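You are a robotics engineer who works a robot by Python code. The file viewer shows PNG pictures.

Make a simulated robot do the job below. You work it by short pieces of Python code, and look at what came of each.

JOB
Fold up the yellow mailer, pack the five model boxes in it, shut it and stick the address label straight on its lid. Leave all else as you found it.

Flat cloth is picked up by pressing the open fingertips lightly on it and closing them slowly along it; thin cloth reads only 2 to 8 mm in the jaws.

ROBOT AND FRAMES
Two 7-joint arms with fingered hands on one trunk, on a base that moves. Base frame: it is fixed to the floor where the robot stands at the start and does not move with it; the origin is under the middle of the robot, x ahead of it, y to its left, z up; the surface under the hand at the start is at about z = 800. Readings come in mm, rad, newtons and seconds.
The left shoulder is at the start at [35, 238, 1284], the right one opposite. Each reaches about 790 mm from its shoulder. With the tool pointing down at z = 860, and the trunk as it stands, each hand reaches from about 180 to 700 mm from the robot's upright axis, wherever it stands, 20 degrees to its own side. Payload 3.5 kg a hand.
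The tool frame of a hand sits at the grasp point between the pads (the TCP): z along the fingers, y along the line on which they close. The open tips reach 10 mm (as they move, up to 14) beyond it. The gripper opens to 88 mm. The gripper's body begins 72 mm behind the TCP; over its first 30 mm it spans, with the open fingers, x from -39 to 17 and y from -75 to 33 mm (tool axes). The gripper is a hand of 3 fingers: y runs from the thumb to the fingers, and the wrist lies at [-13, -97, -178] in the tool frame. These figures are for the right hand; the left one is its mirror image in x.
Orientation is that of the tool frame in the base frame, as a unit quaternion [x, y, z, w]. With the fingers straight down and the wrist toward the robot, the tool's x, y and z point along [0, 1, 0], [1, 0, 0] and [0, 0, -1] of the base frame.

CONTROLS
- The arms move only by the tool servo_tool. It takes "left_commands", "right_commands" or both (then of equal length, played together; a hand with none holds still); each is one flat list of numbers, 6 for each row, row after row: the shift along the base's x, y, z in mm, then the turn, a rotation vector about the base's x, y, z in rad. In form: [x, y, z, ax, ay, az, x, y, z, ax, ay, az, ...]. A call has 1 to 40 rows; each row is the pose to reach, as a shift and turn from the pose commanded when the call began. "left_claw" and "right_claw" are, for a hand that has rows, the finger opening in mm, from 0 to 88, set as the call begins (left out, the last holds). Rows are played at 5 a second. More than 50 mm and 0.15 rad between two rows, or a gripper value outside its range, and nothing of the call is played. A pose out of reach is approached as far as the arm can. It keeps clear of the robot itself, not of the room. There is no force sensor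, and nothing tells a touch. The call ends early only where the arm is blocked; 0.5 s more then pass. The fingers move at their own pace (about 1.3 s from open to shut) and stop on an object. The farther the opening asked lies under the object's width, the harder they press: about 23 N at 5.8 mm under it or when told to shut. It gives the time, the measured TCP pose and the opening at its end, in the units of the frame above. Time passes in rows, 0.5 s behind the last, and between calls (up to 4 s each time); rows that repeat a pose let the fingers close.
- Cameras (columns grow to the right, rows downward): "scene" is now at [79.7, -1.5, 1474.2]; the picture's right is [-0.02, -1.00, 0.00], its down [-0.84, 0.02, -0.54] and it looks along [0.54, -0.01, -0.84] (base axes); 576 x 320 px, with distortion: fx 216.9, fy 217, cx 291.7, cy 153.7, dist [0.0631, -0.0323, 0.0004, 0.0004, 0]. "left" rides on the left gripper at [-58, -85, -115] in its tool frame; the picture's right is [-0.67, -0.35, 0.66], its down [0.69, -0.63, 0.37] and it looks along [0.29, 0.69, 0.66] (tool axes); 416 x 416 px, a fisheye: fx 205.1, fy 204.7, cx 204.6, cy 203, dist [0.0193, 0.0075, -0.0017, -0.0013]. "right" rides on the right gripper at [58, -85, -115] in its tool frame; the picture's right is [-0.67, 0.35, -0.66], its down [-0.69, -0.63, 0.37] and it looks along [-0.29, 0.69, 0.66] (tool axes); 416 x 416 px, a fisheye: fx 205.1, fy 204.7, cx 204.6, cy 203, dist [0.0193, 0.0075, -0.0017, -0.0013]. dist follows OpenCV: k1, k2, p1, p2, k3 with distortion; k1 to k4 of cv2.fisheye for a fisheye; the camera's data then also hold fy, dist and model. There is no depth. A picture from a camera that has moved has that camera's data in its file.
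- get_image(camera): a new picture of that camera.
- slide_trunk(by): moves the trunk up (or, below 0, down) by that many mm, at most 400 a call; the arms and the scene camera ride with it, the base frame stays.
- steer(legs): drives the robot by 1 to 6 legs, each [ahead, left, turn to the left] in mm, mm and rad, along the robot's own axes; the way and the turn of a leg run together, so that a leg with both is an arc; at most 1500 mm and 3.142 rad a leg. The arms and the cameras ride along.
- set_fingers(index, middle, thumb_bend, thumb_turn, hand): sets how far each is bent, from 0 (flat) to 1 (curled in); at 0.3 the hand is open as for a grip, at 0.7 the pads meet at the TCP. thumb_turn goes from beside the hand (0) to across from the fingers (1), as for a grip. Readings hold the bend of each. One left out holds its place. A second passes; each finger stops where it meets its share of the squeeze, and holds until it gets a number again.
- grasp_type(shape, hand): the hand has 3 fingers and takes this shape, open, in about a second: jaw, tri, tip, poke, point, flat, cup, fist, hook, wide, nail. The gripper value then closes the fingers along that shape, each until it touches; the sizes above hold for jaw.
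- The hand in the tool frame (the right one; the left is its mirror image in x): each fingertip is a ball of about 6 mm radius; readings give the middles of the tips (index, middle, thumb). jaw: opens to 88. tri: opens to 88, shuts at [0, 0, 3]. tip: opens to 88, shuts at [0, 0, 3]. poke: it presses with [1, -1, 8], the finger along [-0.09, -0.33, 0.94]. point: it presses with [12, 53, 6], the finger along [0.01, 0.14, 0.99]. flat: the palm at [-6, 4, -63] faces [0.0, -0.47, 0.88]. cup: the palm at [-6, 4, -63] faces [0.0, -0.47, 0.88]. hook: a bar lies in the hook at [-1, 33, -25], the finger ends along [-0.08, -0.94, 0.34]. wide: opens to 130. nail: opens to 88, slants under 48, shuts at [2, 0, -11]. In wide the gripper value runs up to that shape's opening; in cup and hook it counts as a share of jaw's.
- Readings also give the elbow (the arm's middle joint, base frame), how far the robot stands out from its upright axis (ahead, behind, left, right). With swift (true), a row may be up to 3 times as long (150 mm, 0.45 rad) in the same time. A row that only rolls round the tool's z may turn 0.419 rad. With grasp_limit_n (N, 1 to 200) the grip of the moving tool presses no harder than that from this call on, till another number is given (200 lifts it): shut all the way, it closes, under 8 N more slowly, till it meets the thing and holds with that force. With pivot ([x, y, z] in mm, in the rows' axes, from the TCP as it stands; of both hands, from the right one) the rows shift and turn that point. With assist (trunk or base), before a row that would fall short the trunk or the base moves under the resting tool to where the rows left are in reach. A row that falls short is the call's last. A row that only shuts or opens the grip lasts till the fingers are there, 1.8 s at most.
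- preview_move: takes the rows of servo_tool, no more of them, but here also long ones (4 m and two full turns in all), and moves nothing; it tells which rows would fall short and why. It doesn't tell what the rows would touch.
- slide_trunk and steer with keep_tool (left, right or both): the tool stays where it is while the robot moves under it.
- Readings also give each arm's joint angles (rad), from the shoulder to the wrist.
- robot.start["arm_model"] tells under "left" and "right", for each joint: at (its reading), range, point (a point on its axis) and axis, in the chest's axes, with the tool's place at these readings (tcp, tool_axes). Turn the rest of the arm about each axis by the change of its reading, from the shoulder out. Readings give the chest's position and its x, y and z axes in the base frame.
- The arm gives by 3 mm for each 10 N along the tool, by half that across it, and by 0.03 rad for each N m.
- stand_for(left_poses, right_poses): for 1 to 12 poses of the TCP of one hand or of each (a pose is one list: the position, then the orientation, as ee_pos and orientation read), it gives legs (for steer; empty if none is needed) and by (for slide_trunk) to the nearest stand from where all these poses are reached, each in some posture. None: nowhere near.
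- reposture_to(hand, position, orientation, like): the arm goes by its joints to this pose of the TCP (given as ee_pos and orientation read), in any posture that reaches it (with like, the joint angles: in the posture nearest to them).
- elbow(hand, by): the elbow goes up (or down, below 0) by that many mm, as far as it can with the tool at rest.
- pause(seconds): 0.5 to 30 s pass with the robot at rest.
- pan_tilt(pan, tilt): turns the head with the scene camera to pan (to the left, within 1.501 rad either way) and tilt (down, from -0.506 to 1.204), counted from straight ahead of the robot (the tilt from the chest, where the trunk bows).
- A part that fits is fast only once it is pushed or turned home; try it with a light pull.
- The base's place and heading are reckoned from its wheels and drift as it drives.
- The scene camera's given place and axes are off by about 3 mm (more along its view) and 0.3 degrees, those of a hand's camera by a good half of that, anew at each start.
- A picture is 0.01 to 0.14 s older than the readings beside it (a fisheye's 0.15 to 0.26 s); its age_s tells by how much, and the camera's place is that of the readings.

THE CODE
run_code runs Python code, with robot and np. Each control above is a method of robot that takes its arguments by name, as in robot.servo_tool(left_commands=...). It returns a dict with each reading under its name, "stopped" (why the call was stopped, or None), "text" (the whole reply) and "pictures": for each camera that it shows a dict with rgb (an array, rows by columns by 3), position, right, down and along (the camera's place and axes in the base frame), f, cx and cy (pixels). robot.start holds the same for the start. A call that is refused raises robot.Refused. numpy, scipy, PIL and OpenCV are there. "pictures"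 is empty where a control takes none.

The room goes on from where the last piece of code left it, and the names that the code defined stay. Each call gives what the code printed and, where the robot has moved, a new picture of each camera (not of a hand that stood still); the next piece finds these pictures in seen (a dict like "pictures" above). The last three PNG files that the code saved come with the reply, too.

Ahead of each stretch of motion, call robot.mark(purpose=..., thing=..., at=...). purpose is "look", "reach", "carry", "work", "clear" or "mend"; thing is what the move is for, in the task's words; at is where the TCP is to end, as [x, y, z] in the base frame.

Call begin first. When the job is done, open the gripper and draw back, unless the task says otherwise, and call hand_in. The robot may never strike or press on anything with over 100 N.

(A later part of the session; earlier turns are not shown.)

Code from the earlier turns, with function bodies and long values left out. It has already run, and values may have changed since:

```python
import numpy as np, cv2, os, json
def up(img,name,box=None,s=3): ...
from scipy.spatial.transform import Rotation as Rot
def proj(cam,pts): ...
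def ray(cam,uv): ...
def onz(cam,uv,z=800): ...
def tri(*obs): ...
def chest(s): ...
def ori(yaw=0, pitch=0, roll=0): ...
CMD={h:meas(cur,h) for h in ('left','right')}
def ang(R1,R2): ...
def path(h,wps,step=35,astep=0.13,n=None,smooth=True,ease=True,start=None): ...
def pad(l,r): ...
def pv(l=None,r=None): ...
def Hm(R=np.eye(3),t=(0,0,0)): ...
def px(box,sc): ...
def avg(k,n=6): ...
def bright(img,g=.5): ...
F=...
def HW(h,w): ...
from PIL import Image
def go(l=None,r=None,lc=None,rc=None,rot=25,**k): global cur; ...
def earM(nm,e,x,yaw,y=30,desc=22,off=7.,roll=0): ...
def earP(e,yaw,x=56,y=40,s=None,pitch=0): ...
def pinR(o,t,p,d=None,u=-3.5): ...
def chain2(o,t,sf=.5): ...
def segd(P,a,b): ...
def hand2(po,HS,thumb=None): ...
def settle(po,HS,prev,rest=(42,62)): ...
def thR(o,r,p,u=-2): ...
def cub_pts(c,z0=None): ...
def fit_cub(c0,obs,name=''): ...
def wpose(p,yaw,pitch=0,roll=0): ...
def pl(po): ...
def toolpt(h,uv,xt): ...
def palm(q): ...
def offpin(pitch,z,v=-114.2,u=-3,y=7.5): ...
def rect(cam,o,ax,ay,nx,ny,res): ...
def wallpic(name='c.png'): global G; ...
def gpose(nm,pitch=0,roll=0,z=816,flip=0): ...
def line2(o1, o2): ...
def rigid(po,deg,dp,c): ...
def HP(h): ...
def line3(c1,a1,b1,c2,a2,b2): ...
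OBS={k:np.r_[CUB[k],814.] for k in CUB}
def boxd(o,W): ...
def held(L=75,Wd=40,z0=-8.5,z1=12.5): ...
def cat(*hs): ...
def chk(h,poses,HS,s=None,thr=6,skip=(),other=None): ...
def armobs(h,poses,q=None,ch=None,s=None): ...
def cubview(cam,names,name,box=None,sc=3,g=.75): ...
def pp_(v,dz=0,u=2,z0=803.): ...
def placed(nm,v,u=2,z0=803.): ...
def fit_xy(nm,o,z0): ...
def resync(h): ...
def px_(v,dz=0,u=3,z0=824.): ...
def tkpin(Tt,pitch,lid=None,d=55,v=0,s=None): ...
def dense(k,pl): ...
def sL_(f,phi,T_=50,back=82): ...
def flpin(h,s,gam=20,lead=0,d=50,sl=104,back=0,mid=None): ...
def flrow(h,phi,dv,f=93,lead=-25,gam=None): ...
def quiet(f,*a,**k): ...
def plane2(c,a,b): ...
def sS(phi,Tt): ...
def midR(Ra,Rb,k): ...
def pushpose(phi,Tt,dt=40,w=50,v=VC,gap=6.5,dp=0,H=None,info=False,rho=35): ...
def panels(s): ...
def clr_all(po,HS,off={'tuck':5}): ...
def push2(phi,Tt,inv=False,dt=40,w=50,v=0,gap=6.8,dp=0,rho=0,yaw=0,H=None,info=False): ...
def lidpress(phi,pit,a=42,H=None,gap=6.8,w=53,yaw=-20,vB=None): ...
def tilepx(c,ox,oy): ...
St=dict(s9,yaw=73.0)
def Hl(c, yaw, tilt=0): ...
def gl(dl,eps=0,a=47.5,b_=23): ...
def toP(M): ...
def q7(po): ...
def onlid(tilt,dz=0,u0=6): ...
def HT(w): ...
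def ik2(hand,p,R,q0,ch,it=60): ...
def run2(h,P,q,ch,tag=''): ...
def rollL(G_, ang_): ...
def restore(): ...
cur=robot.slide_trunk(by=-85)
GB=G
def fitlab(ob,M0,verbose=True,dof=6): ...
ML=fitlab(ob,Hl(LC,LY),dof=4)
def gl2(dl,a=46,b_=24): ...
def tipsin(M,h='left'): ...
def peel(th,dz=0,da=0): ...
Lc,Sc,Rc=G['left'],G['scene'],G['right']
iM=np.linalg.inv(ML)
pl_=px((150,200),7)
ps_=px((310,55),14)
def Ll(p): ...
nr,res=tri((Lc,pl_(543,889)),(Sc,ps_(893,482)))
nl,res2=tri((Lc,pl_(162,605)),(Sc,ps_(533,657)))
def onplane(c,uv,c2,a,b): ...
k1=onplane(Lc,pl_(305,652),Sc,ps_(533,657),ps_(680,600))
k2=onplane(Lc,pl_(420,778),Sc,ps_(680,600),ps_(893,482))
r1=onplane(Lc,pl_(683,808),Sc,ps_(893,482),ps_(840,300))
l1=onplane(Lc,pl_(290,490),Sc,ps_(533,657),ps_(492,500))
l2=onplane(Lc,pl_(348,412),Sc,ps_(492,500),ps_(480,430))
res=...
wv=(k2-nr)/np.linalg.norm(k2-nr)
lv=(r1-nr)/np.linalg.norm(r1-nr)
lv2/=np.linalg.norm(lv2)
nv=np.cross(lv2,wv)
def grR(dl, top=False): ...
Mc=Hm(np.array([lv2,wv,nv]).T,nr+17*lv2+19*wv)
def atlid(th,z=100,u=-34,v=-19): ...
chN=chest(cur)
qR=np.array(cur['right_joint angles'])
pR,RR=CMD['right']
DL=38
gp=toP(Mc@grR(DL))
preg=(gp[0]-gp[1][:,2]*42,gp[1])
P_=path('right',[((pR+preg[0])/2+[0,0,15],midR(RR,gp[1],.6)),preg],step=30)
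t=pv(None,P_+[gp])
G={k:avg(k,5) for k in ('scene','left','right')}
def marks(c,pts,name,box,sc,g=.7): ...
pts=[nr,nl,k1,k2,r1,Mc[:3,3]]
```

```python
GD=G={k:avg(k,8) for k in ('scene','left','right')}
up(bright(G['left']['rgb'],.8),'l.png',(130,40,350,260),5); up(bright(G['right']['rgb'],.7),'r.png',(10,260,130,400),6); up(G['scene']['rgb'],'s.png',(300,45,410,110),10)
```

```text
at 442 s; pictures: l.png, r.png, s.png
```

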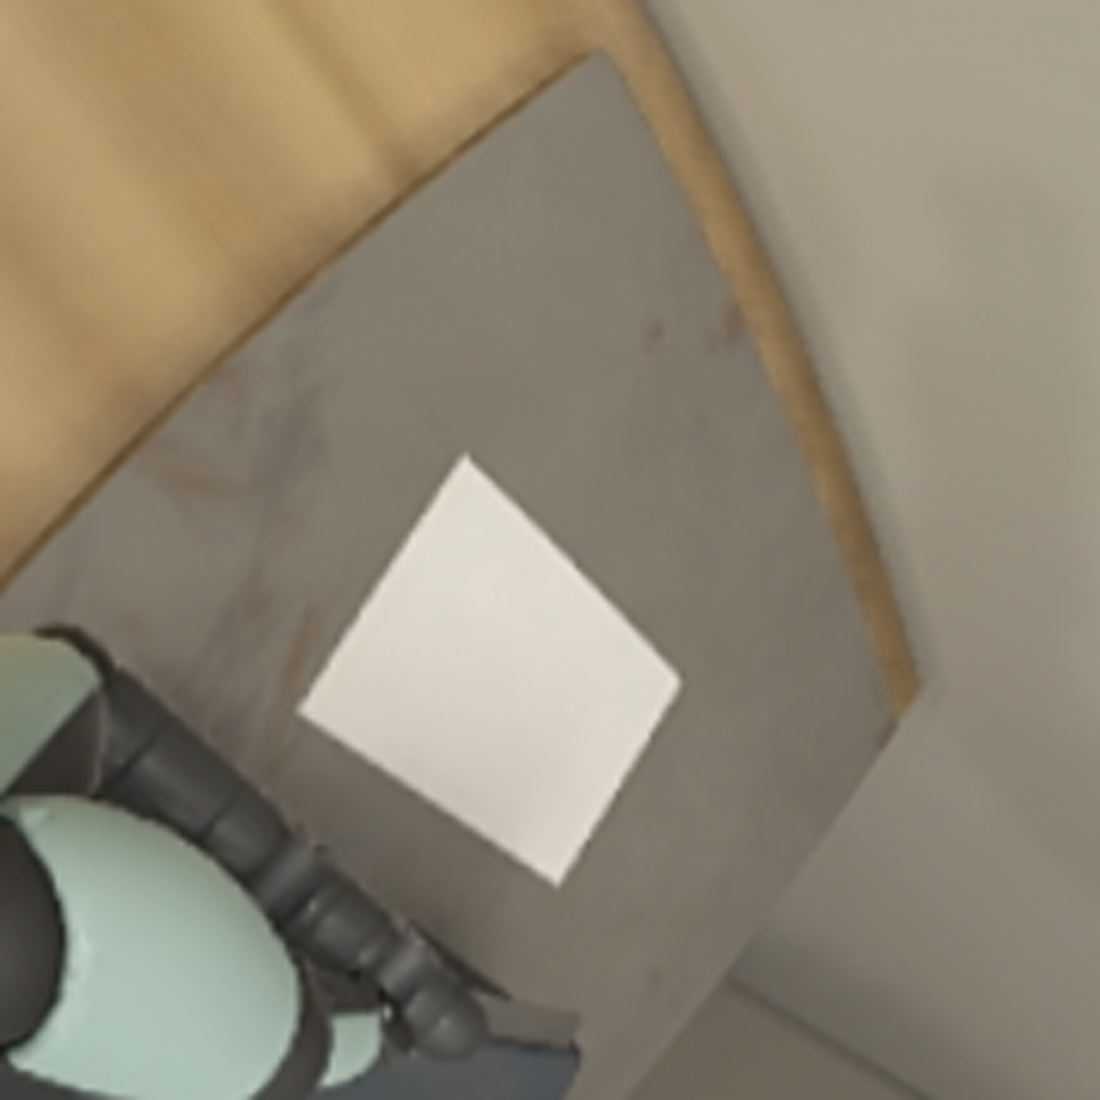

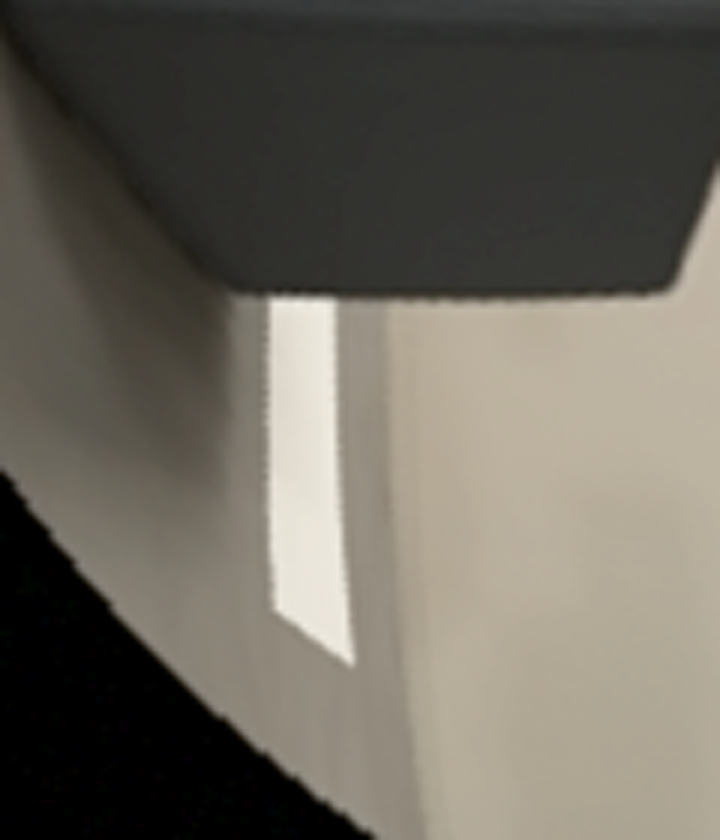

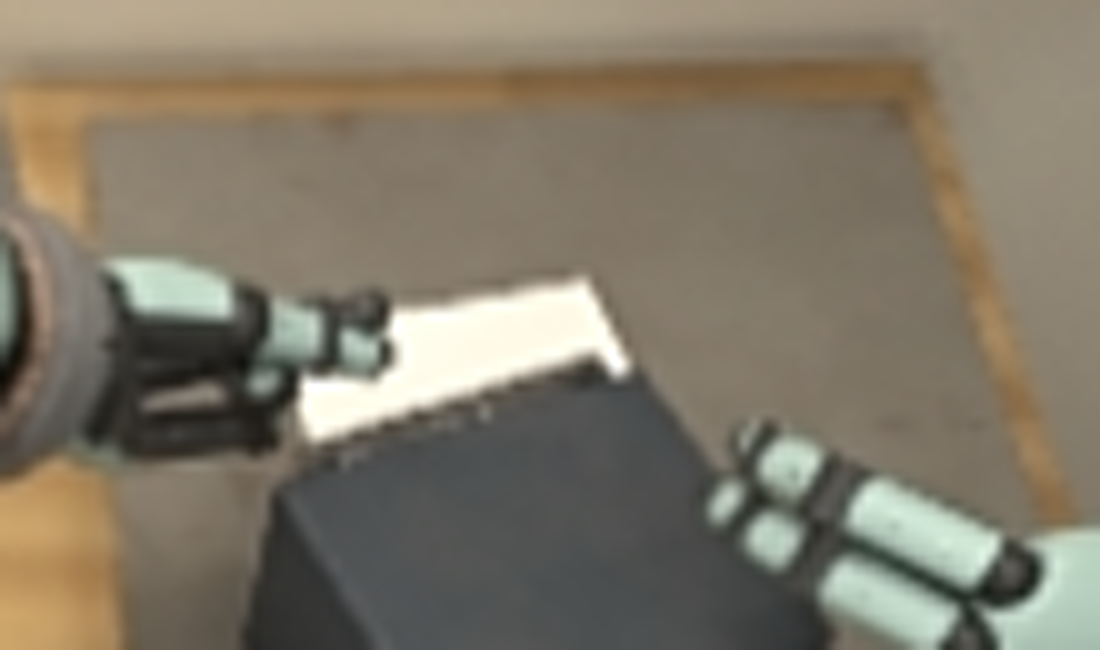

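```python
Lc,Sc,Rc=G['left'],G['scene'],G['right']; pl_=px((130,40),5); ps_=px((300,45),10); pr_=px((10,260),6)
for nm,o in (('farR',[(Lc,pl_(682,682)),(Sc,ps_(586,277)),(Rc,pr_(354,666))]),('nearR',[(Lc,pl_(558,888)),(Sc,ps_(634,375)),(Rc,pr_(274,610))]),('nearL',[(Lc,pl_(298,712)),(Sc,ps_(312,442))]),
             ('board farL',[(Lc,pl_(602,48)),(Sc,ps_(85,122))]),('board farR',[(Lc,pl_(900,716)),(Sc,ps_(905,100))]),('table farR',[(Lc,pl_(922,688)),(Sc,ps_(922,60))])):
    p,res=tri(*o); print(nm,p.round(1),res)
CN=[onz(Lc,pl_(*uv),815) for uv in ((466,452),(682,682),(558,888),(298,712))]; print(np.round(CN,1),[round(float(np.linalg.norm(CN[i]-CN[i-1])),1) for i in range(4)])
# top view of the board from the scene camera
im=rect(Sc,(930,-200,814),(0,-1,0),(-1,0,0),440*2,620*2,.5); im=bright(im,.8).copy()
for x in range(350,930,50): cv2.putText(im,str(x),(2,int((930-x)*2)),0,.5,(0,255,255),1); cv2.line(im,(0,int((930-x)*2)),(8,int((930-x)*2)),(0,255,255))
for y in range(-250,-640,-50): cv2.putText(im,str(y),(int((-200-y)*2),14),0,.5,(0,255,255),1); cv2.line(im,(int((-200-y)*2),0),(int((-200-y)*2),1240),(0,255,255),1)
Image.fromarray(im).save('s.png')
```

```text
farR [ 814.7 -399.7  813.1] [1.1 2.  1.8]
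nearR [ 748.4 -414.1  817.9] [ 9.8 14.2  8.7]
nearL [ 704.9 -297.8  841.8] [2.1 2.1]
board farL [ 882.7 -223.   815.3] [0.4 0.4]
board farR [ 923.6 -524.3  806.3] [0.1 0.1]
table farR [ 953.5 -536.7  799.6] [0.7 0.7]
[[ 782.7 -290.2  815. ]
 [ 812.6 -398.7  815. ]
 [ 740.  -420.   815. ]
 [ 709.5 -311.4  815. ]] [76.2, 112.5, 75.7, 112.8]
at 442 s; pictures: s.png
```

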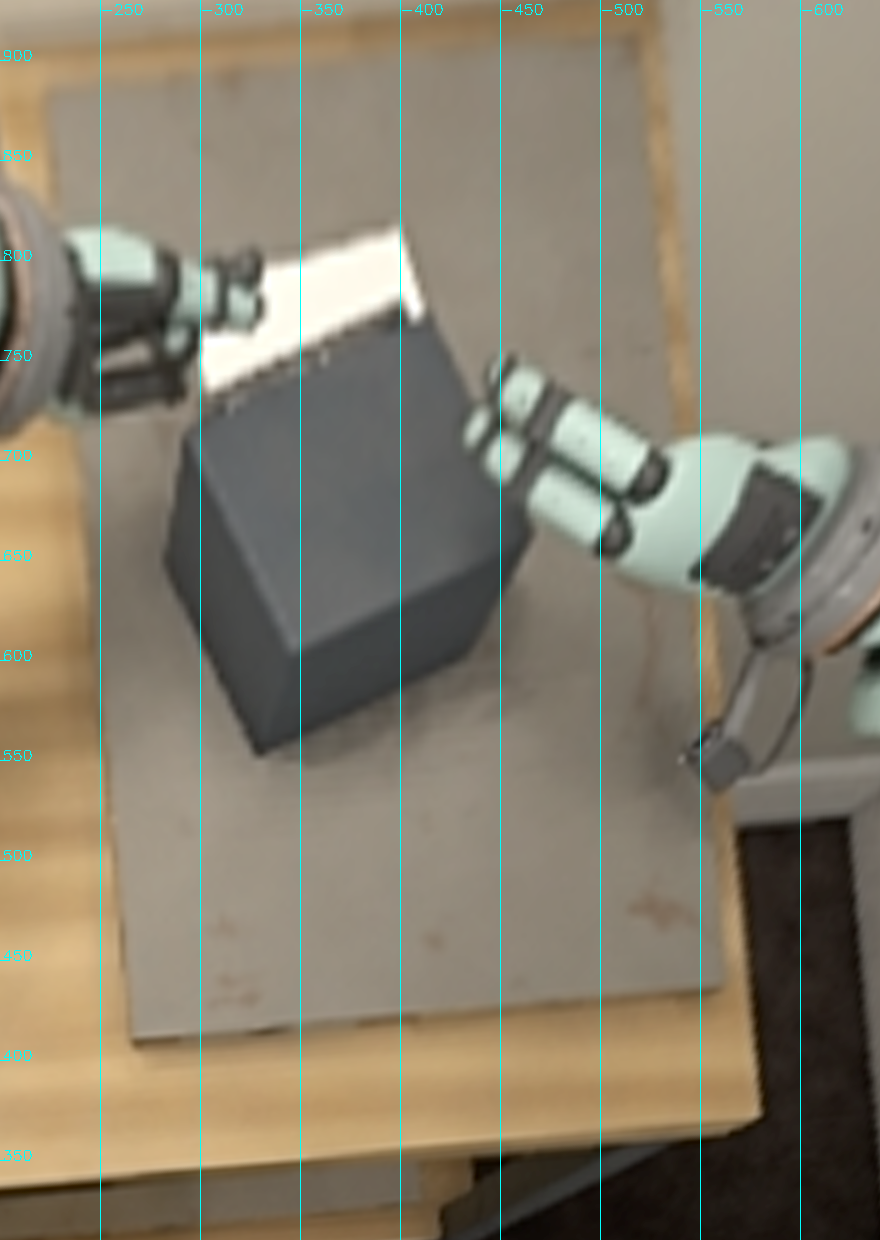

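```python
def edgeY(x): return -561+(x-432)*42/478.
OBS['mat']=np.array([657.5,-392.5,5.05,478,296,14,800.])
def Mdown(x,y,yaw,z=814.5): return Hm(Rot.from_euler('z',yaw,degrees=True).as_matrix(),(x,y,z))   # x axis toward the inner (left) end
GS=Hm(ori(-90),np.array([18,0,6+2.4]))      # hand on the label, tips across its width
LPATH=[(761.2,-355.1,105.6),(775,-400,103),(770,-460,100),(725,-497,97),(620,-517,95),(540,-535.5,95)]
SL=[toP(Mdown(*a)@GS) for a in LPATH]; pR,RR=CMD['right']
PA=path('right',[(pR+[5,-5,45],midR(RR,SL[0][1],.4)),(SL[0][0]+[-40,-20,120],midR(RR,SL[0][1],.9)),(SL[0][0]+[0,0,60],SL[0][1]),(SL[0][0]+[0,0,12],SL[0][1])],step=35)
PS=path('right',SL[1:],start=SL[0],step=25); print(len(PA),len(PS),np.degrees(ang(RR,SL[0][1])).round())
chk('right',PA,HW('right',34),St,thr=12,skip=('mat',)); chk('right',PS,HW('right',34),St,thr=15,skip=('mat',))
q=run2('right',PA,np.array(cur['right_joint angles']),chN,'approach'); qS=run2('right',PS,q,chN,'slide')
FLIP=Hm(Rot.from_euler('x',180,degrees=True).as_matrix(),(0,0,0))
for dl,tl_ in ((15,0),(25,0),(25,15),(35,10)):
    Mp=Mdown(*LPATH[-1])@Hm(np.eye(3),(-57+13,0,0))@Hm(Rot.from_euler('y',tl_,degrees=True).as_matrix(),(0,0,0))@FLIP
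    gp=toP(Mp@grR(dl)); preg=(gp[0]-gp[1][:,2]*45,gp[1]); print('---',dl,tl_,gp[0].round(),'wrist',(gp[0]+gp[1]@[-13,-97,-178]).round())
    P1=path('right',[(SL[-1][0]+[0,-10,40],SL[-1][1]),(preg[0]+[0,-20,50],midR(SL[-1][1],gp[1],.7)),preg,gp],start=SL[-1],step=35); q=run2('right',P1,qS,chN,'pinch %d'%len(P1))
    e1=toP(atlid(45,190,v=0)@grR(dl)); e2=toP(atlid(45,98,v=0)@grR(dl)); Rhalf=gp[1]@Rot.from_euler('z',-90,degrees=True).as_matrix()
    P2=path('right',[(gp[0]+[0,0,110],gp[1]),(np.array([500,-380,1040.]),Rot.from_euler('z',-5,degrees=True).as_matrix()@Rhalf),e1,e2],start=gp,step=40); q=run2('right',P2,q,chN,'lay %d'%len(P2))
```

```text
18 16 107.0
  row 1 {'mi2-table': 13.4, 'ix2-table': 13.4, 'th2-table': 14.4}
  row 2 {'mi2-table': 13.4, 'ix2-table': 13.4, 'th2-table': 14.4}
  row 3 {'mi2-table': 13.4, 'ix2-table': 13.4, 'th2-table': 14.4}
  row 4 {'mi2-table': 13.4, 'ix2-table': 13.4, 'th2-table': 14.4}
  row 5 {'mi2-table': 13.4, 'ix2-table': 13.4, 'th2-table': 14.4}
  row 6 {'mi2-table': 13.4, 'ix2-table': 13.4, 'th2-table': 14.4}
  row 7 {'mi2-table': 13.4, 'ix2-table': 13.4, 'th2-table': 14.4}
  row 8 {'mi2-table': 13.4, 'ix2-table': 13.4, 'th2-table': 14.4}
  row 9 {'mi2-table': 13.4, 'ix2-table': 13.4, 'th2-table': 14.4}
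  row 10 {'mi2-table': 13.4, 'ix2-table': 13.4, 'th2-table': 14.4}
  row 11 {'mi2-table': 13.4, 'ix2-table': 13.4, 'th2-table': 14.4}
  row 12 {'mi2-table': 13.4, 'ix2-table': 13.4, 'th2-table': 14.4}
  row 13 {'mi2-table': 13.4, 'ix2-table': 13.4, 'th2-table': 14.4}
  row 14 {'mi2-table': 13.4, 'ix2-table': 13.4, 'th2-table': 14.4}
  row 15 {'mi2-table': 13.4, 'ix2-table': 13.4, 'th2-table': 14.4}
  row 16 {'mi2-table': 13.4, 'ix2-table': 13.4, 'th2-table': 14.4}
approach right err 0 margin 0.44 reach 350..536 elbow [ 420. -522. 1035.] [ 1.04  0.56 -0.77  1.06  1.04 -1.11  0.73]
slide right err 0 margin 0.44 reach 348..547 elbow [ 236. -726. 1067.] [ 0.28  1.27 -0.56  2.08  0.88 -1.11  1.26]
--- 15 0 [ 544. -582.  814.] wrist [ 501. -755.  910.]
pinch 21 right err 0 margin 0.39 reach 337..551 elbow [ 234. -666.  968.] [ 0.24  0.82  0.11  1.11  2.32 -1.88  2.02]
lay 31 right err 0 margin 0.12 reach 269..519 elbow [ 375. -459.  960.] [ 0.86  0.29 -1.    1.48  1.85 -0.35 -0.73]
--- 25 0 [ 544. -582.  814.] wrist [ 471. -745.  910.]
pinch 22 right err 0 margin 0.39 reach 337..523 elbow [ 198. -676.  966.] [ 0.11  0.84  0.11  1.28  2.26 -1.61  2.06]
lay 32 right err 0 margin 0.03 reach 245..497 elbow [ 448. -440. 1076.] [ 1.34  0.38 -1.65  1.34  0.66  0.5   0.67]
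--- 25 15 [ 544. -582.  814.] wrist [ 468. -715.  948.]
pinch 21 right err 0 margin 0.39 reach 336..479 elbow [ 193. -721. 1030.] [ 0.06  1.13 -0.17  1.5   2.13 -1.19  2.03]
lay 31 right err 26 margin 0.02 reach 242..497 elbow [ 438. -449. 1050.] [ 1.24  0.38 -1.5   1.34  0.31  0.42  0.94]
--- 35 10 [ 544. -582.  814.] wrist [ 442. -711.  933.]
pinch 22 right err 0 margin 0.39 reach 336..465 elbow [ 168. -719. 1020.] [-0.04  1.08 -0.11  1.56  2.1  -1.02  2.07]
lay 32 right err 52 margin 0.02 reach 242..525 elbow [ 431. -431. 1037.] [ 1.21  0.31 -1.43  1.14 -0.07  0.71  1.23]
at 442 s; pictures: none, as the robot has not moved
```

```python
pL,RL=CMD['left']; waitL=(F.w([135,0,150]),F.ori(-86,0,-32))
PL=path('left',[(pL-RL[:,2]*55+[0,0,35],RL),(np.array([610,-40,985.]),midR(RL,waitL[1],.55)),waitL],step=40); print(len(PL),np.degrees(ang(RL,waitL[1])).round())
La,Ra=pad(PL,PA)
chk('left',La,HT(40),St,thr=15,other=lambda i:(Ra[i],HW('right',34)))
t=pv(PL,PA); assert 'short' not in t
restore(); robot.mark(purpose='mend',thing='fallen address label on the board',at=[float(x) for x in SL[0][0]])
go(PL,PA,lc=40,rc=34,rot=140)
print(tipsin(Mdown(*LPATH[0]),'right'),cur['left_fingertips'])
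G={k:avg(k,4) for k in ('scene','left','right')}
marks(G['right'],CN,'r.png',(60,120,330,390),3); marks(G['scene'],CN,'s.png',(300,40,440,130),7,.9)
```

```text
17 103.0
preview: every row is in reach
left fingertips at the last pose, as now bent (base frame): [[532.0, 163.0, 952.0], [542.0, 191.0, 980.0], [542.0, 168.0, 947.0]]
right fingertips at the last pose, as now bent (base frame): [[778.0, -327.0, 832.0], [782.0, -340.0, 832.0], [732.0, -345.0, 832.0]]
left 17 rows, span 486 mm 103 deg
right 18 rows, span 191 mm 107 deg
left t 448.4 tcp [134.2  -2.3 149.6] err [-0.8 -2.3 -0.4] rot [-0.001  0.002 -0.006] w 38.3 tips [[133.4, -28.4, 145.9], [161.2, 2.4, 179.3], [131.1, 23.7, 147.3]] elbow [192.9, 314.4, 1174.0]
right t 448.4 tcp [-279.7 -354.5   35. ] err [0.7 0.4 0.1] rot [-0.001 -0.002  0.007] w 34.2 tips [[-263.0, -370.4, 32.4], [-274.6, -379.0, 32.0], [-292.6, -333.7, 32.1]] elbow [415.7, -527.3, 1030.9]
[array([ 24.3, -22.4,  17.9]), array([  9.9, -23.4,  17.5]), array([19.2, 24.4, 17.6])] [[-0.1, 26.0, 4.4], [7.3, -3.0, -39.7], [0.0, -26.2, 2.7]]
at 448 s; pictures: scene, right, left, r.png, s.png
```

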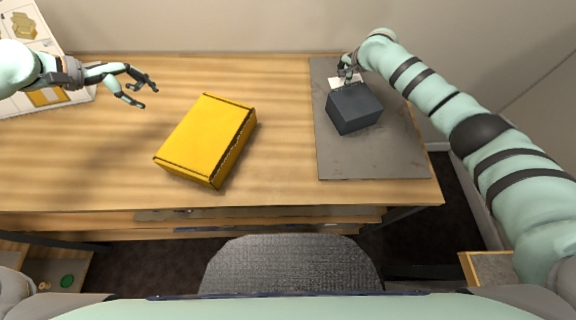

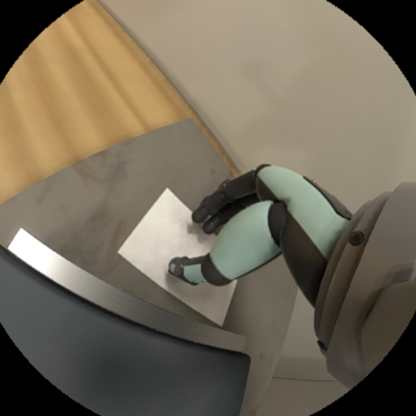

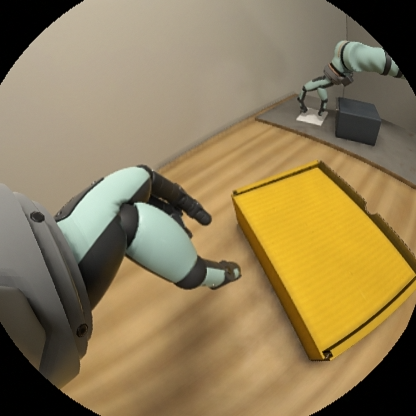

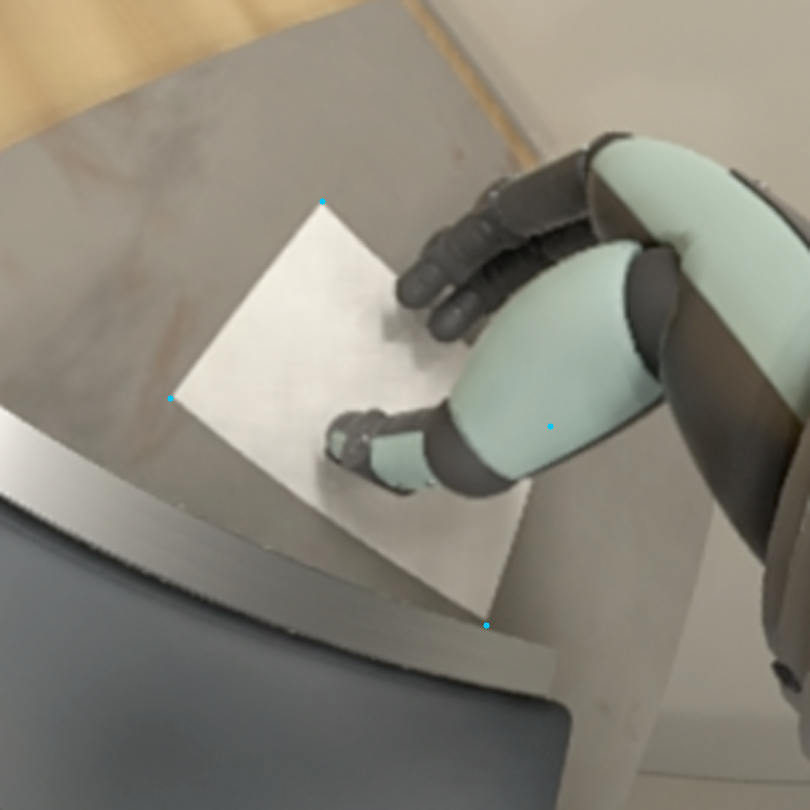

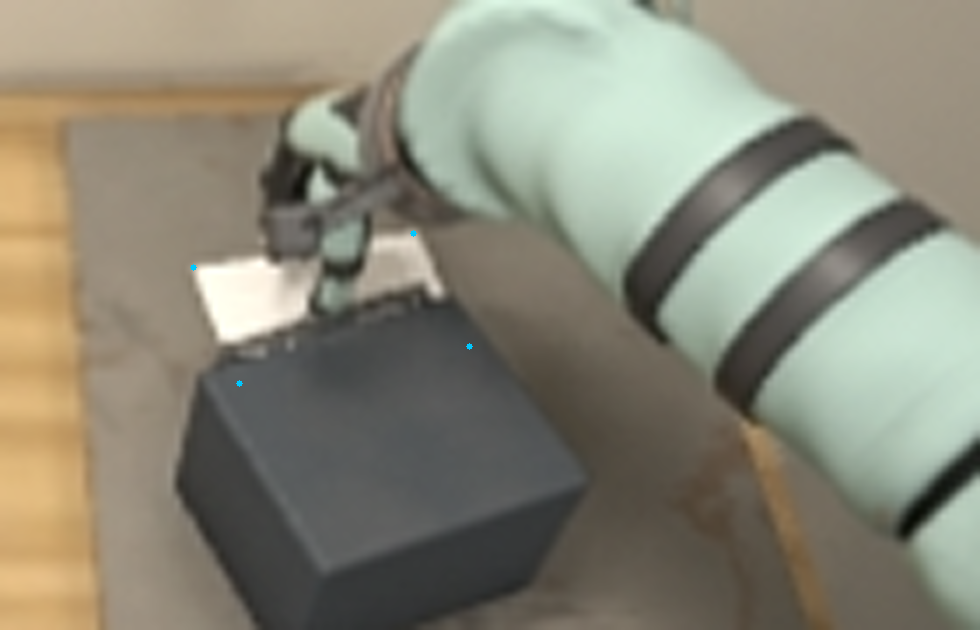

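```python
def slp(x,y,yaw,dz): p,R=toP(Mdown(x,y,yaw)@GS); return (p+[0,0,dz],R)
DZ=-.8
Rr=[slp(*LPATH[0],6),slp(*LPATH[0],1.5),slp(*LPATH[0],DZ),slp(763.5,-362,105.2,DZ),slp(767,-373,104.6,DZ),slp(769.5,-381,104.2,DZ)]
restore(); robot.mark(purpose='mend',thing='slide the fallen address label to the edge of the board',at=[float(x) for x in Rr[-1][0]])
go(None,Rr)
def cornersD(M): return [(M@np.array([a,b,0,1.]))[:3] for a in (56.5,-56.5) for b in (38,-38)]
Mx=Mdown(769.5,-381,104.2); print(tipsin(Mx,'right'),cur['right_fingertips'])
G={k:avg(k,3) for k in ('scene','right')}
marks(G['right'],cornersD(Mx),'r.png',(60,120,330,390),3); marks(G['scene'],cornersD(Mx),'s.png',(300,40,440,130),7,.9)
```

```text
right 6 rows, span 30 mm 1 deg
left t 450.0 tcp [134.2  -1.8 149.7] err [-0.8 -1.8 -0.3] rot [-0.001  0.002 -0.006] w 38.3 tips [[133.4, -27.9, 146.0], [161.3, 3.0, 179.4], [131.1, 24.3, 147.4]] elbow [192.9, 314.4, 1174.0]
right t 450.0 tcp [-303.  -370.3   23. ] err [-0.4  0.5  0.9] rot [-0.     0.004  0.003] w 34.2 tips [[-286.7, -386.6, 20.3], [-298.5, -394.9, 20.0], [-315.2, -349.1, 20.1]] elbow [416.0, -527.1, 1030.6]
[array([ 23.4, -21.7,   5.8]), array([  9. , -22.7,   5.5]), array([18.4, 25.1,  5.6])] [[5.4, 22.4, 2.6], [-9.0, 23.3, 3.0], [0.6, -24.5, 2.9]]
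at 450 s; pictures: scene, right, r.png, s.png
```

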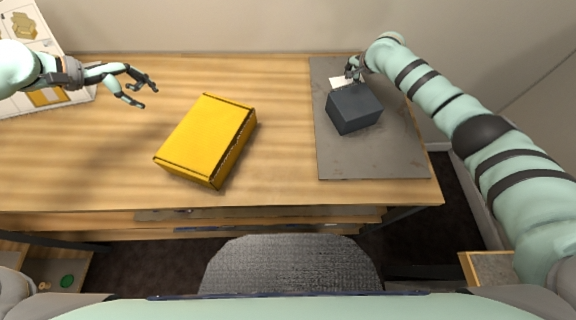

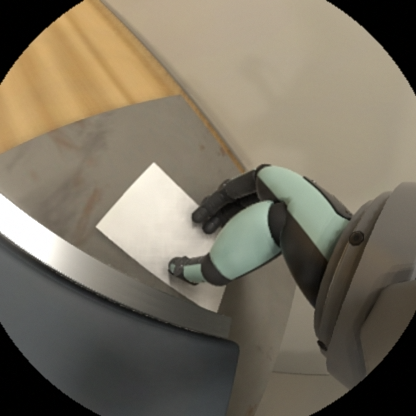

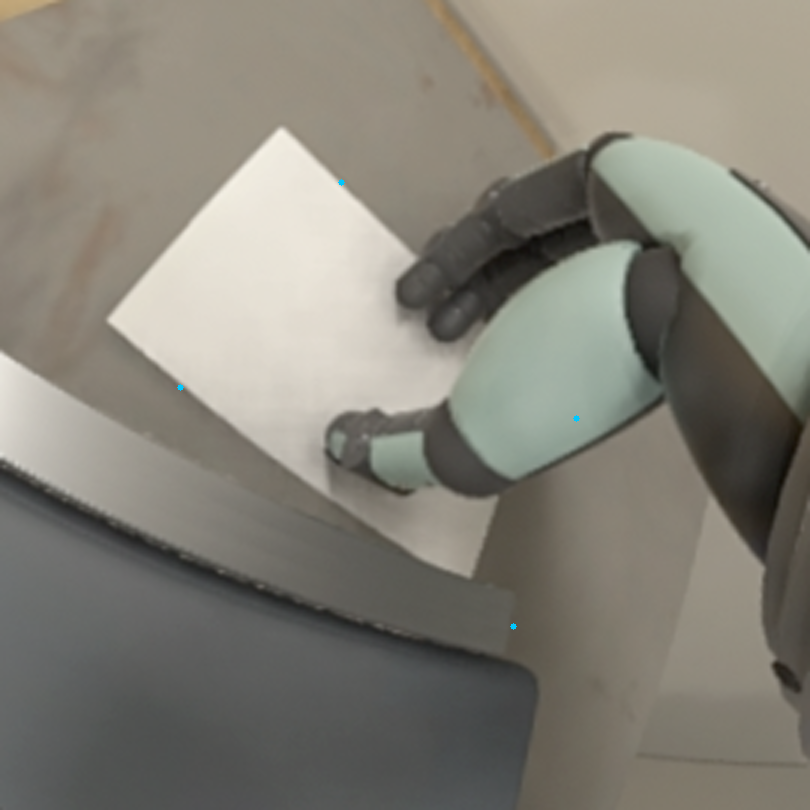

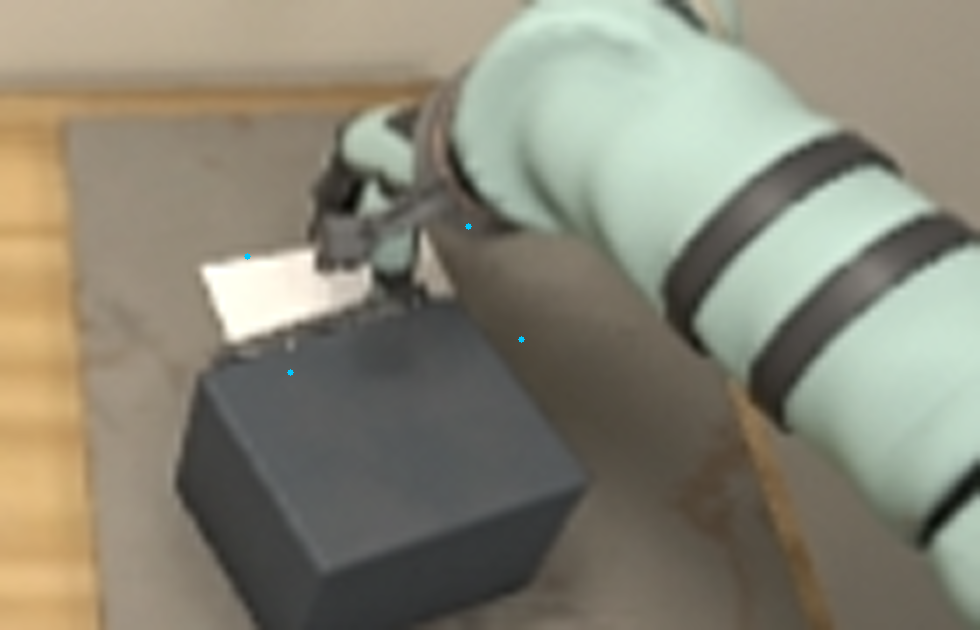

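```python
def labpose(c,uvs,M0,z=815):
    P=[onz(c,uv,z) for uv in uvs]; print(np.round(P,1),np.linalg.norm(P[0]-P[1]).round(1))
    m=(P[0]+P[1])/2; w=(P[0]-P[1])[:2]; w/=np.linalg.norm(w); l=np.array([-w[1],w[0]]); c_0=m[:2]-56.5*l
    return float(c_0[0]),float(c_0[1]),float(np.degrees(np.arctan2(l[1],l[0])))
pr_=px((60,120),3); L1=labpose(G['right'],[pr_(282,127),pr_(107,320)],None); print(L1)
p0,R0h=CMD['right']
Rr=[(p0+np.array(d_),R0h) for d_ in ([0,0,-2],[1.5,-5,-2],[3.5,-12,-2],[5,-18,-2])]
robot.mark(purpose='mend',thing='slide the fallen address label to the edge of the board',at=[float(x) for x in Rr[-1][0]])
go(None,Rr)
Mx=Mdown(L1[0]+5,L1[1]-18,L1[2]); print(tipsin(Mx,'right'),cur['right_fingertips'])
G={k:avg(k,3) for k in ('scene','right')}
marks(G['right'],cornersD(Mx),'r.png',(60,120,330,390),3); marks(G['scene'],cornersD(Mx),'s.png',(300,40,440,130),7,.9)
```

```text
[[ 785.2 -295.2  815. ]
 [ 713.8 -315.6  815. ]] 74.2
(765.016888074594, -359.75170316781254, 105.94070811814753)
right 4 rows, span 19 mm 0 deg
left t 451.3 tcp [136.3  -0.  149.6] err [ 1.3 -0.  -0.4] rot [-0.001  0.002 -0.006] w 38.3 tips [[135.5, -26.1, 145.9], [163.3, 4.8, 179.3], [133.2, 26.0, 147.3]] elbow [192.9, 314.4, 1174.0]
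right t 451.3 tcp [-318.6 -380.6   22.4] err [-0.3  0.2  2.3] rot [-0.002  0.005  0.003] w 35.4 tips [[-302.4, -397.0, 19.8], [-314.2, -405.2, 19.4], [-330.5, -360.1, 20.4]] elbow [412.9, -532.9, 1031.4]
[array([  0.9, -21.2,   5.3]), array([-13.5, -21.7,   4.9]), array([-2.7, 25. ,  5.9])] [[5.4, 22.4, 2.6], [-9.0, 23.3, 3.0], [0.5, -23.7, 2.0]]
at 451 s; pictures: scene, right, r.png, s.png
```

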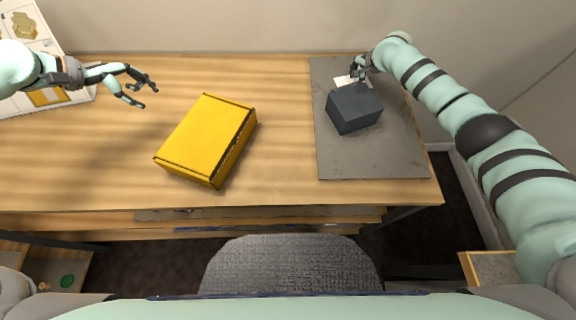

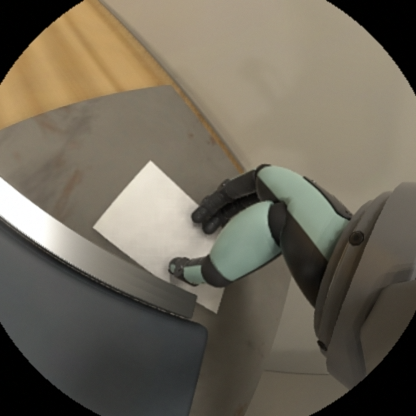

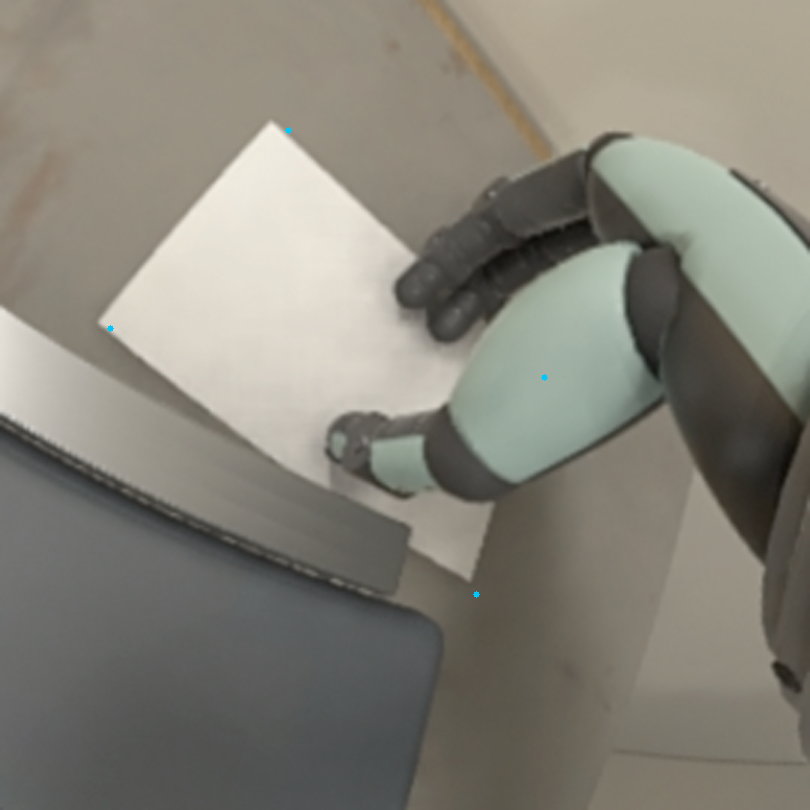

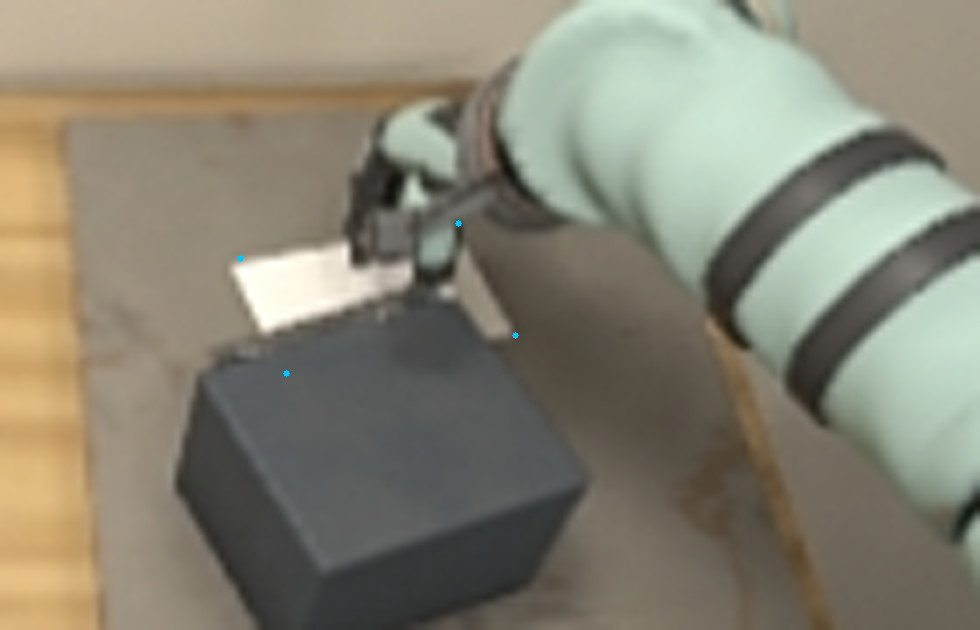

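```python
L1=labpose(G['right'],[pr_(271,121),pr_(97,322)],None); print(L1)
p0,R0h=CMD['right']; Rt=R0h@Rot.from_euler('x',-1.3,degrees=True).as_matrix()
print('tip heights',[(Rt@np.array(t_)-R0h@np.array(t_))[2].round(2) for t_ in cur['right_fingertips']])
GS2=np.linalg.inv(Mdown(*L1))@Hm(Rt,p0+[0,0,-.4]); print(GS2[:3,3].round(1))
def slp(x,y,yaw,dz=0): p,R=toP(Mdown(x,y,yaw)@GS2); return (p+[0,0,dz],R)
PS=path('right',[slp(773,-410,103),slp(765,-460,100),slp(725,-492,97)],step=16)
chk('right',PS,HW('right',34),St,thr=12,skip=('mat',))
assert (Rt@np.array([0,23,3.]))[2]<(R0h@np.array([0,23,3.]))[2]
robot.mark(purpose='mend',thing='slide the fallen address label to the edge of the board',at=[float(x) for x in PS[-1][0]])
go(None,PS)
Mx=Mdown(725,-492,97); print(tipsin(Mx,'right'),cur['right_fingertips'])
G={k:avg(k,3) for k in ('scene','right')}
marks(G['right'],cornersD(Mx),'r.png',(60,120,330,390),3); marks(G['scene'],cornersD(Mx),'s.png',(320,50,460,140),7,.9)
```

```text
[[ 787.  -308.9  815. ]
 [ 716.2 -331.4  815. ]] 74.3
(768.7073462329216, -373.97251114543116, 107.63292042119726)
tip heights [np.float64(0.51), np.float64(0.53), np.float64(-0.54)]
[-7.6  1.   5.2]
  row 1 {'mi2-table': 10.6, 'ix2-table': 10.6, 'th2-table': 11.4}
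  row 2 {'mi2-table': 10.6, 'ix2-table': 10.6, 'th2-table': 10.9}
  row 3 {'th2-table': 10.7, 'mi2-table': 10.7, 'ix2-table': 10.7}
  row 4 {'th2-table': 10.7, 'mi2-table': 10.7, 'ix2-table': 10.7}
  row 5 {'th2-table': 10.7, 'mi2-table': 10.7, 'ix2-table': 10.7}
  row 6 {'th2-table': 10.7, 'mi2-table': 10.7, 'ix2-table': 10.7}
  row 7 {'th2-table': 10.7, 'mi2-table': 10.7, 'ix2-table': 10.7}
  row 8 {'th2-table': 10.7, 'mi2-table': 10.7, 'ix2-table': 10.7}
  row 9 {'th2-table': 10.7, 'mi2-table': 10.7, 'ix2-table': 10.7}
  row 10 {'th2-table': 10.7, 'mi2-table': 10.7, 'ix2-table': 10.7}
Traceback (most recent call last):
  File "code327", line 8, in <module>
    assert (Rt@np.array([0,23,3.]))[2]<(R0h@np.array([0,23,3.]))[2]
           ^^^^^^^^^^^^^^^^^^^^^^^^^^^^^^^^^^^^^^^^^^^^^^^^^^^^^^^^
AssertionError
at 451 s; pictures: none, as the robot has not moved
```

```python
Rt=R0h@Rot.from_euler('x',1.3,degrees=True).as_matrix()
GS2=np.linalg.inv(Mdown(*L1))@Hm(Rt,p0)
PS=path('right',[slp(773,-410,104),slp(765,-460,100),slp(725,-492,97)],step=16)
assert (Rt@np.array([0,23,3.]))[2]<(R0h@np.array([0,23,3.]))[2]
restore(); robot.mark(purpose='mend',thing='slide the fallen address label to the edge of the board',at=[float(x) for x in PS[-1][0]])
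go(None,PS)
Mx=Mdown(725,-492,97); print(tipsin(Mx,'right'),cur['right_fingertips'])
G={k:avg(k,3) for k in ('scene','right')}
marks(G['right'],cornersD(Mx),'r.png',(60,120,330,390),3); marks(G['scene'],cornersD(Mx),'s.png',(320,50,460,140),7,.9)
```

```text
right 10 rows, span 126 mm 11 deg
left t 453.9 tcp [135.3  -0.4 148.8] err [ 0.3 -0.4 -1.2] rot [-0.001  0.002 -0.006] w 38.3 tips [[134.5, -26.5, 145.1], [162.3, 4.3, 178.5], [132.1, 25.6, 146.5]] elbow [191.4, 320.7, 1171.6]
right t 453.9 tcp [-446.  -372.7   20.9] err [-1.5 -0.5  0.8] rot [-0.008  0.001  0.004] w 33.0 tips [[-436.8, -386.9, 18.5], [-446.2, -397.7, 17.6], [-454.3, -350.9, 19.7]] elbow [360.5, -621.6, 1027.8]
[array([ -6.6, -15.6,   4. ]), array([-19.5, -21.6,   3.1]), array([-7.9, 24.4,  5.2])] [[3.6, 16.6, 2.1], [-9.0, 23.3, 3.0], [0.0, -23.3, 1.6]]
at 454 s; pictures: scene, right, r.png, s.png
```

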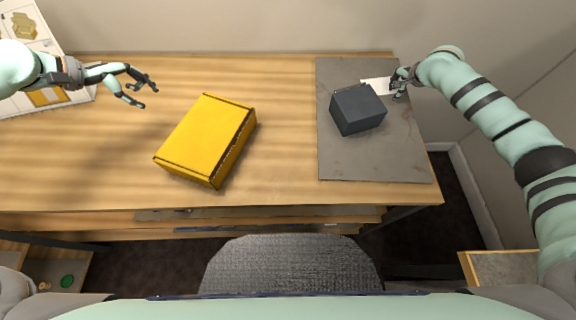

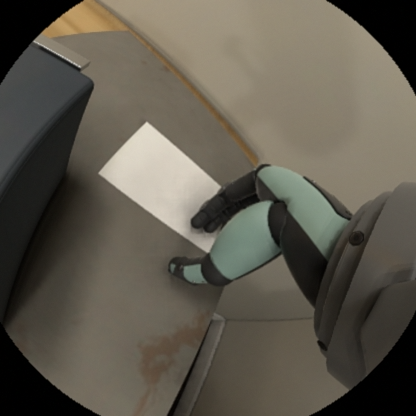

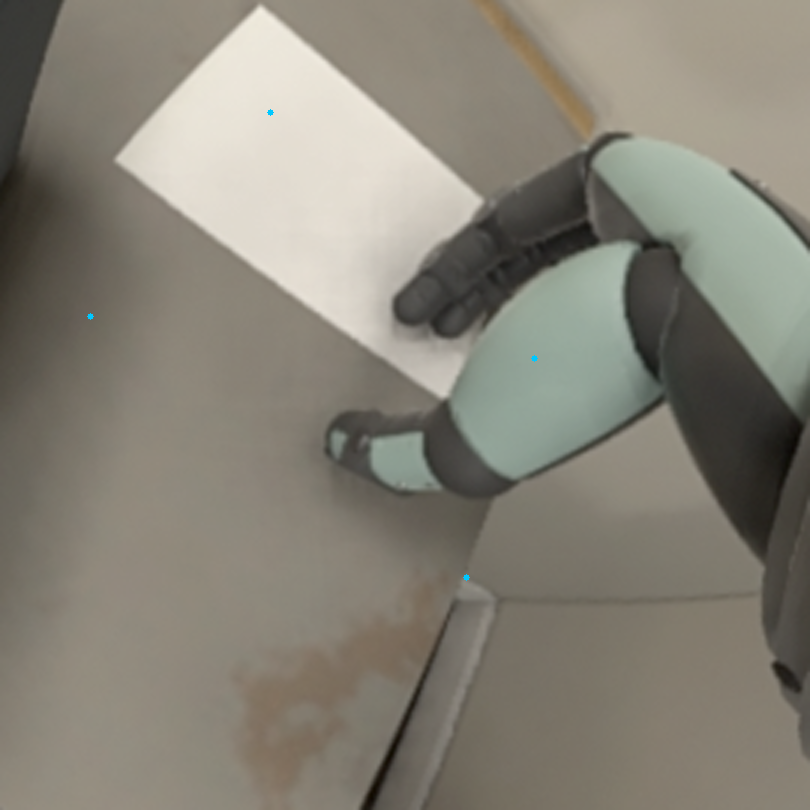

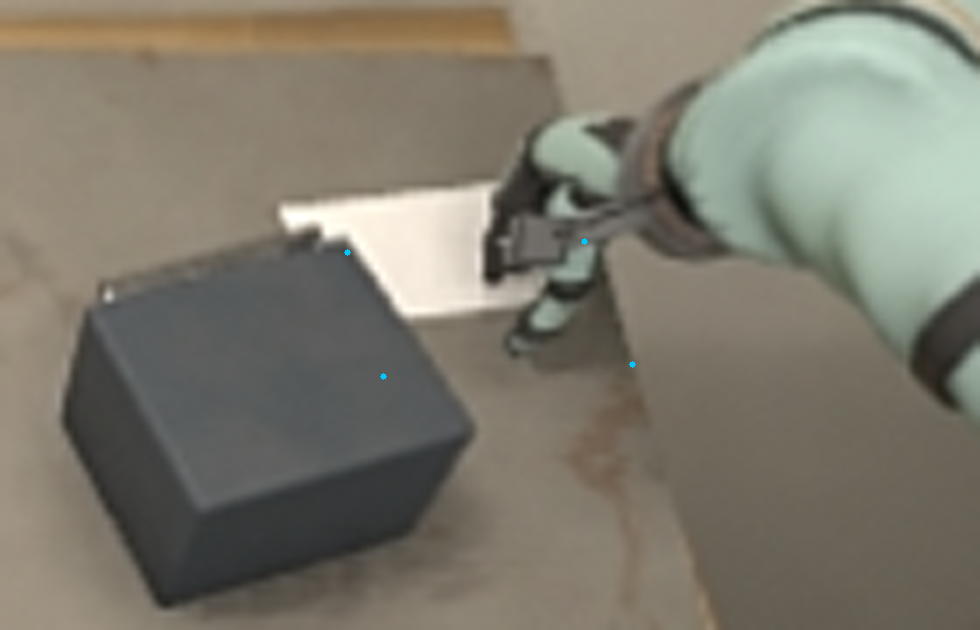

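```python
G={k:avg(k,6) for k in ('scene','right','left')}; GE=G
def topview(c):
    im=bright(rect(c,(960,-200,814),(0,-1,0),(-1,0,0),430*3//2,620*3//2,1/1.5),.8).copy()
    for x in range(350,960,50): cv2.putText(im,str(x),(2,int((960-x)*1.5)),0,.4,(0,255,255),1); cv2.line(im,(0,int((960-x)*1.5)),(645,int((960-x)*1.5)),(0,160,160))
    for y in range(-250,-630,-50): cv2.putText(im,str(y),(int((-200-y)*1.5),14),0,.4,(0,255,255),1); cv2.line(im,(int((-200-y)*1.5),0),(int((-200-y)*1.5),930),(0,160,160),1)
    return im
Image.fromarray(np.hstack([topview(GB['scene']),topview(G['scene'])])).save('s.png')
L1=labpose(G['right'],[pr_(260,5),pr_(115,160)],None); print(L1); print(tipsin(Mdown(*L1),'right'))
up(bright(G['left']['rgb'],.7),'l.png',(230,50,416,200),5)
```

```text
[[ 781.5 -402.3  815. ]
 [ 709.5 -418.   815. ]] 73.8
(757.5602776911121, -465.3349908010357, 102.32453956541143)
[array([-27.1,  22.6,   4. ]), array([-40.5,  17.8,   3.1]), array([-24.7,  62.6,   5.2])]
at 454 s; pictures: s.png, l.png
```

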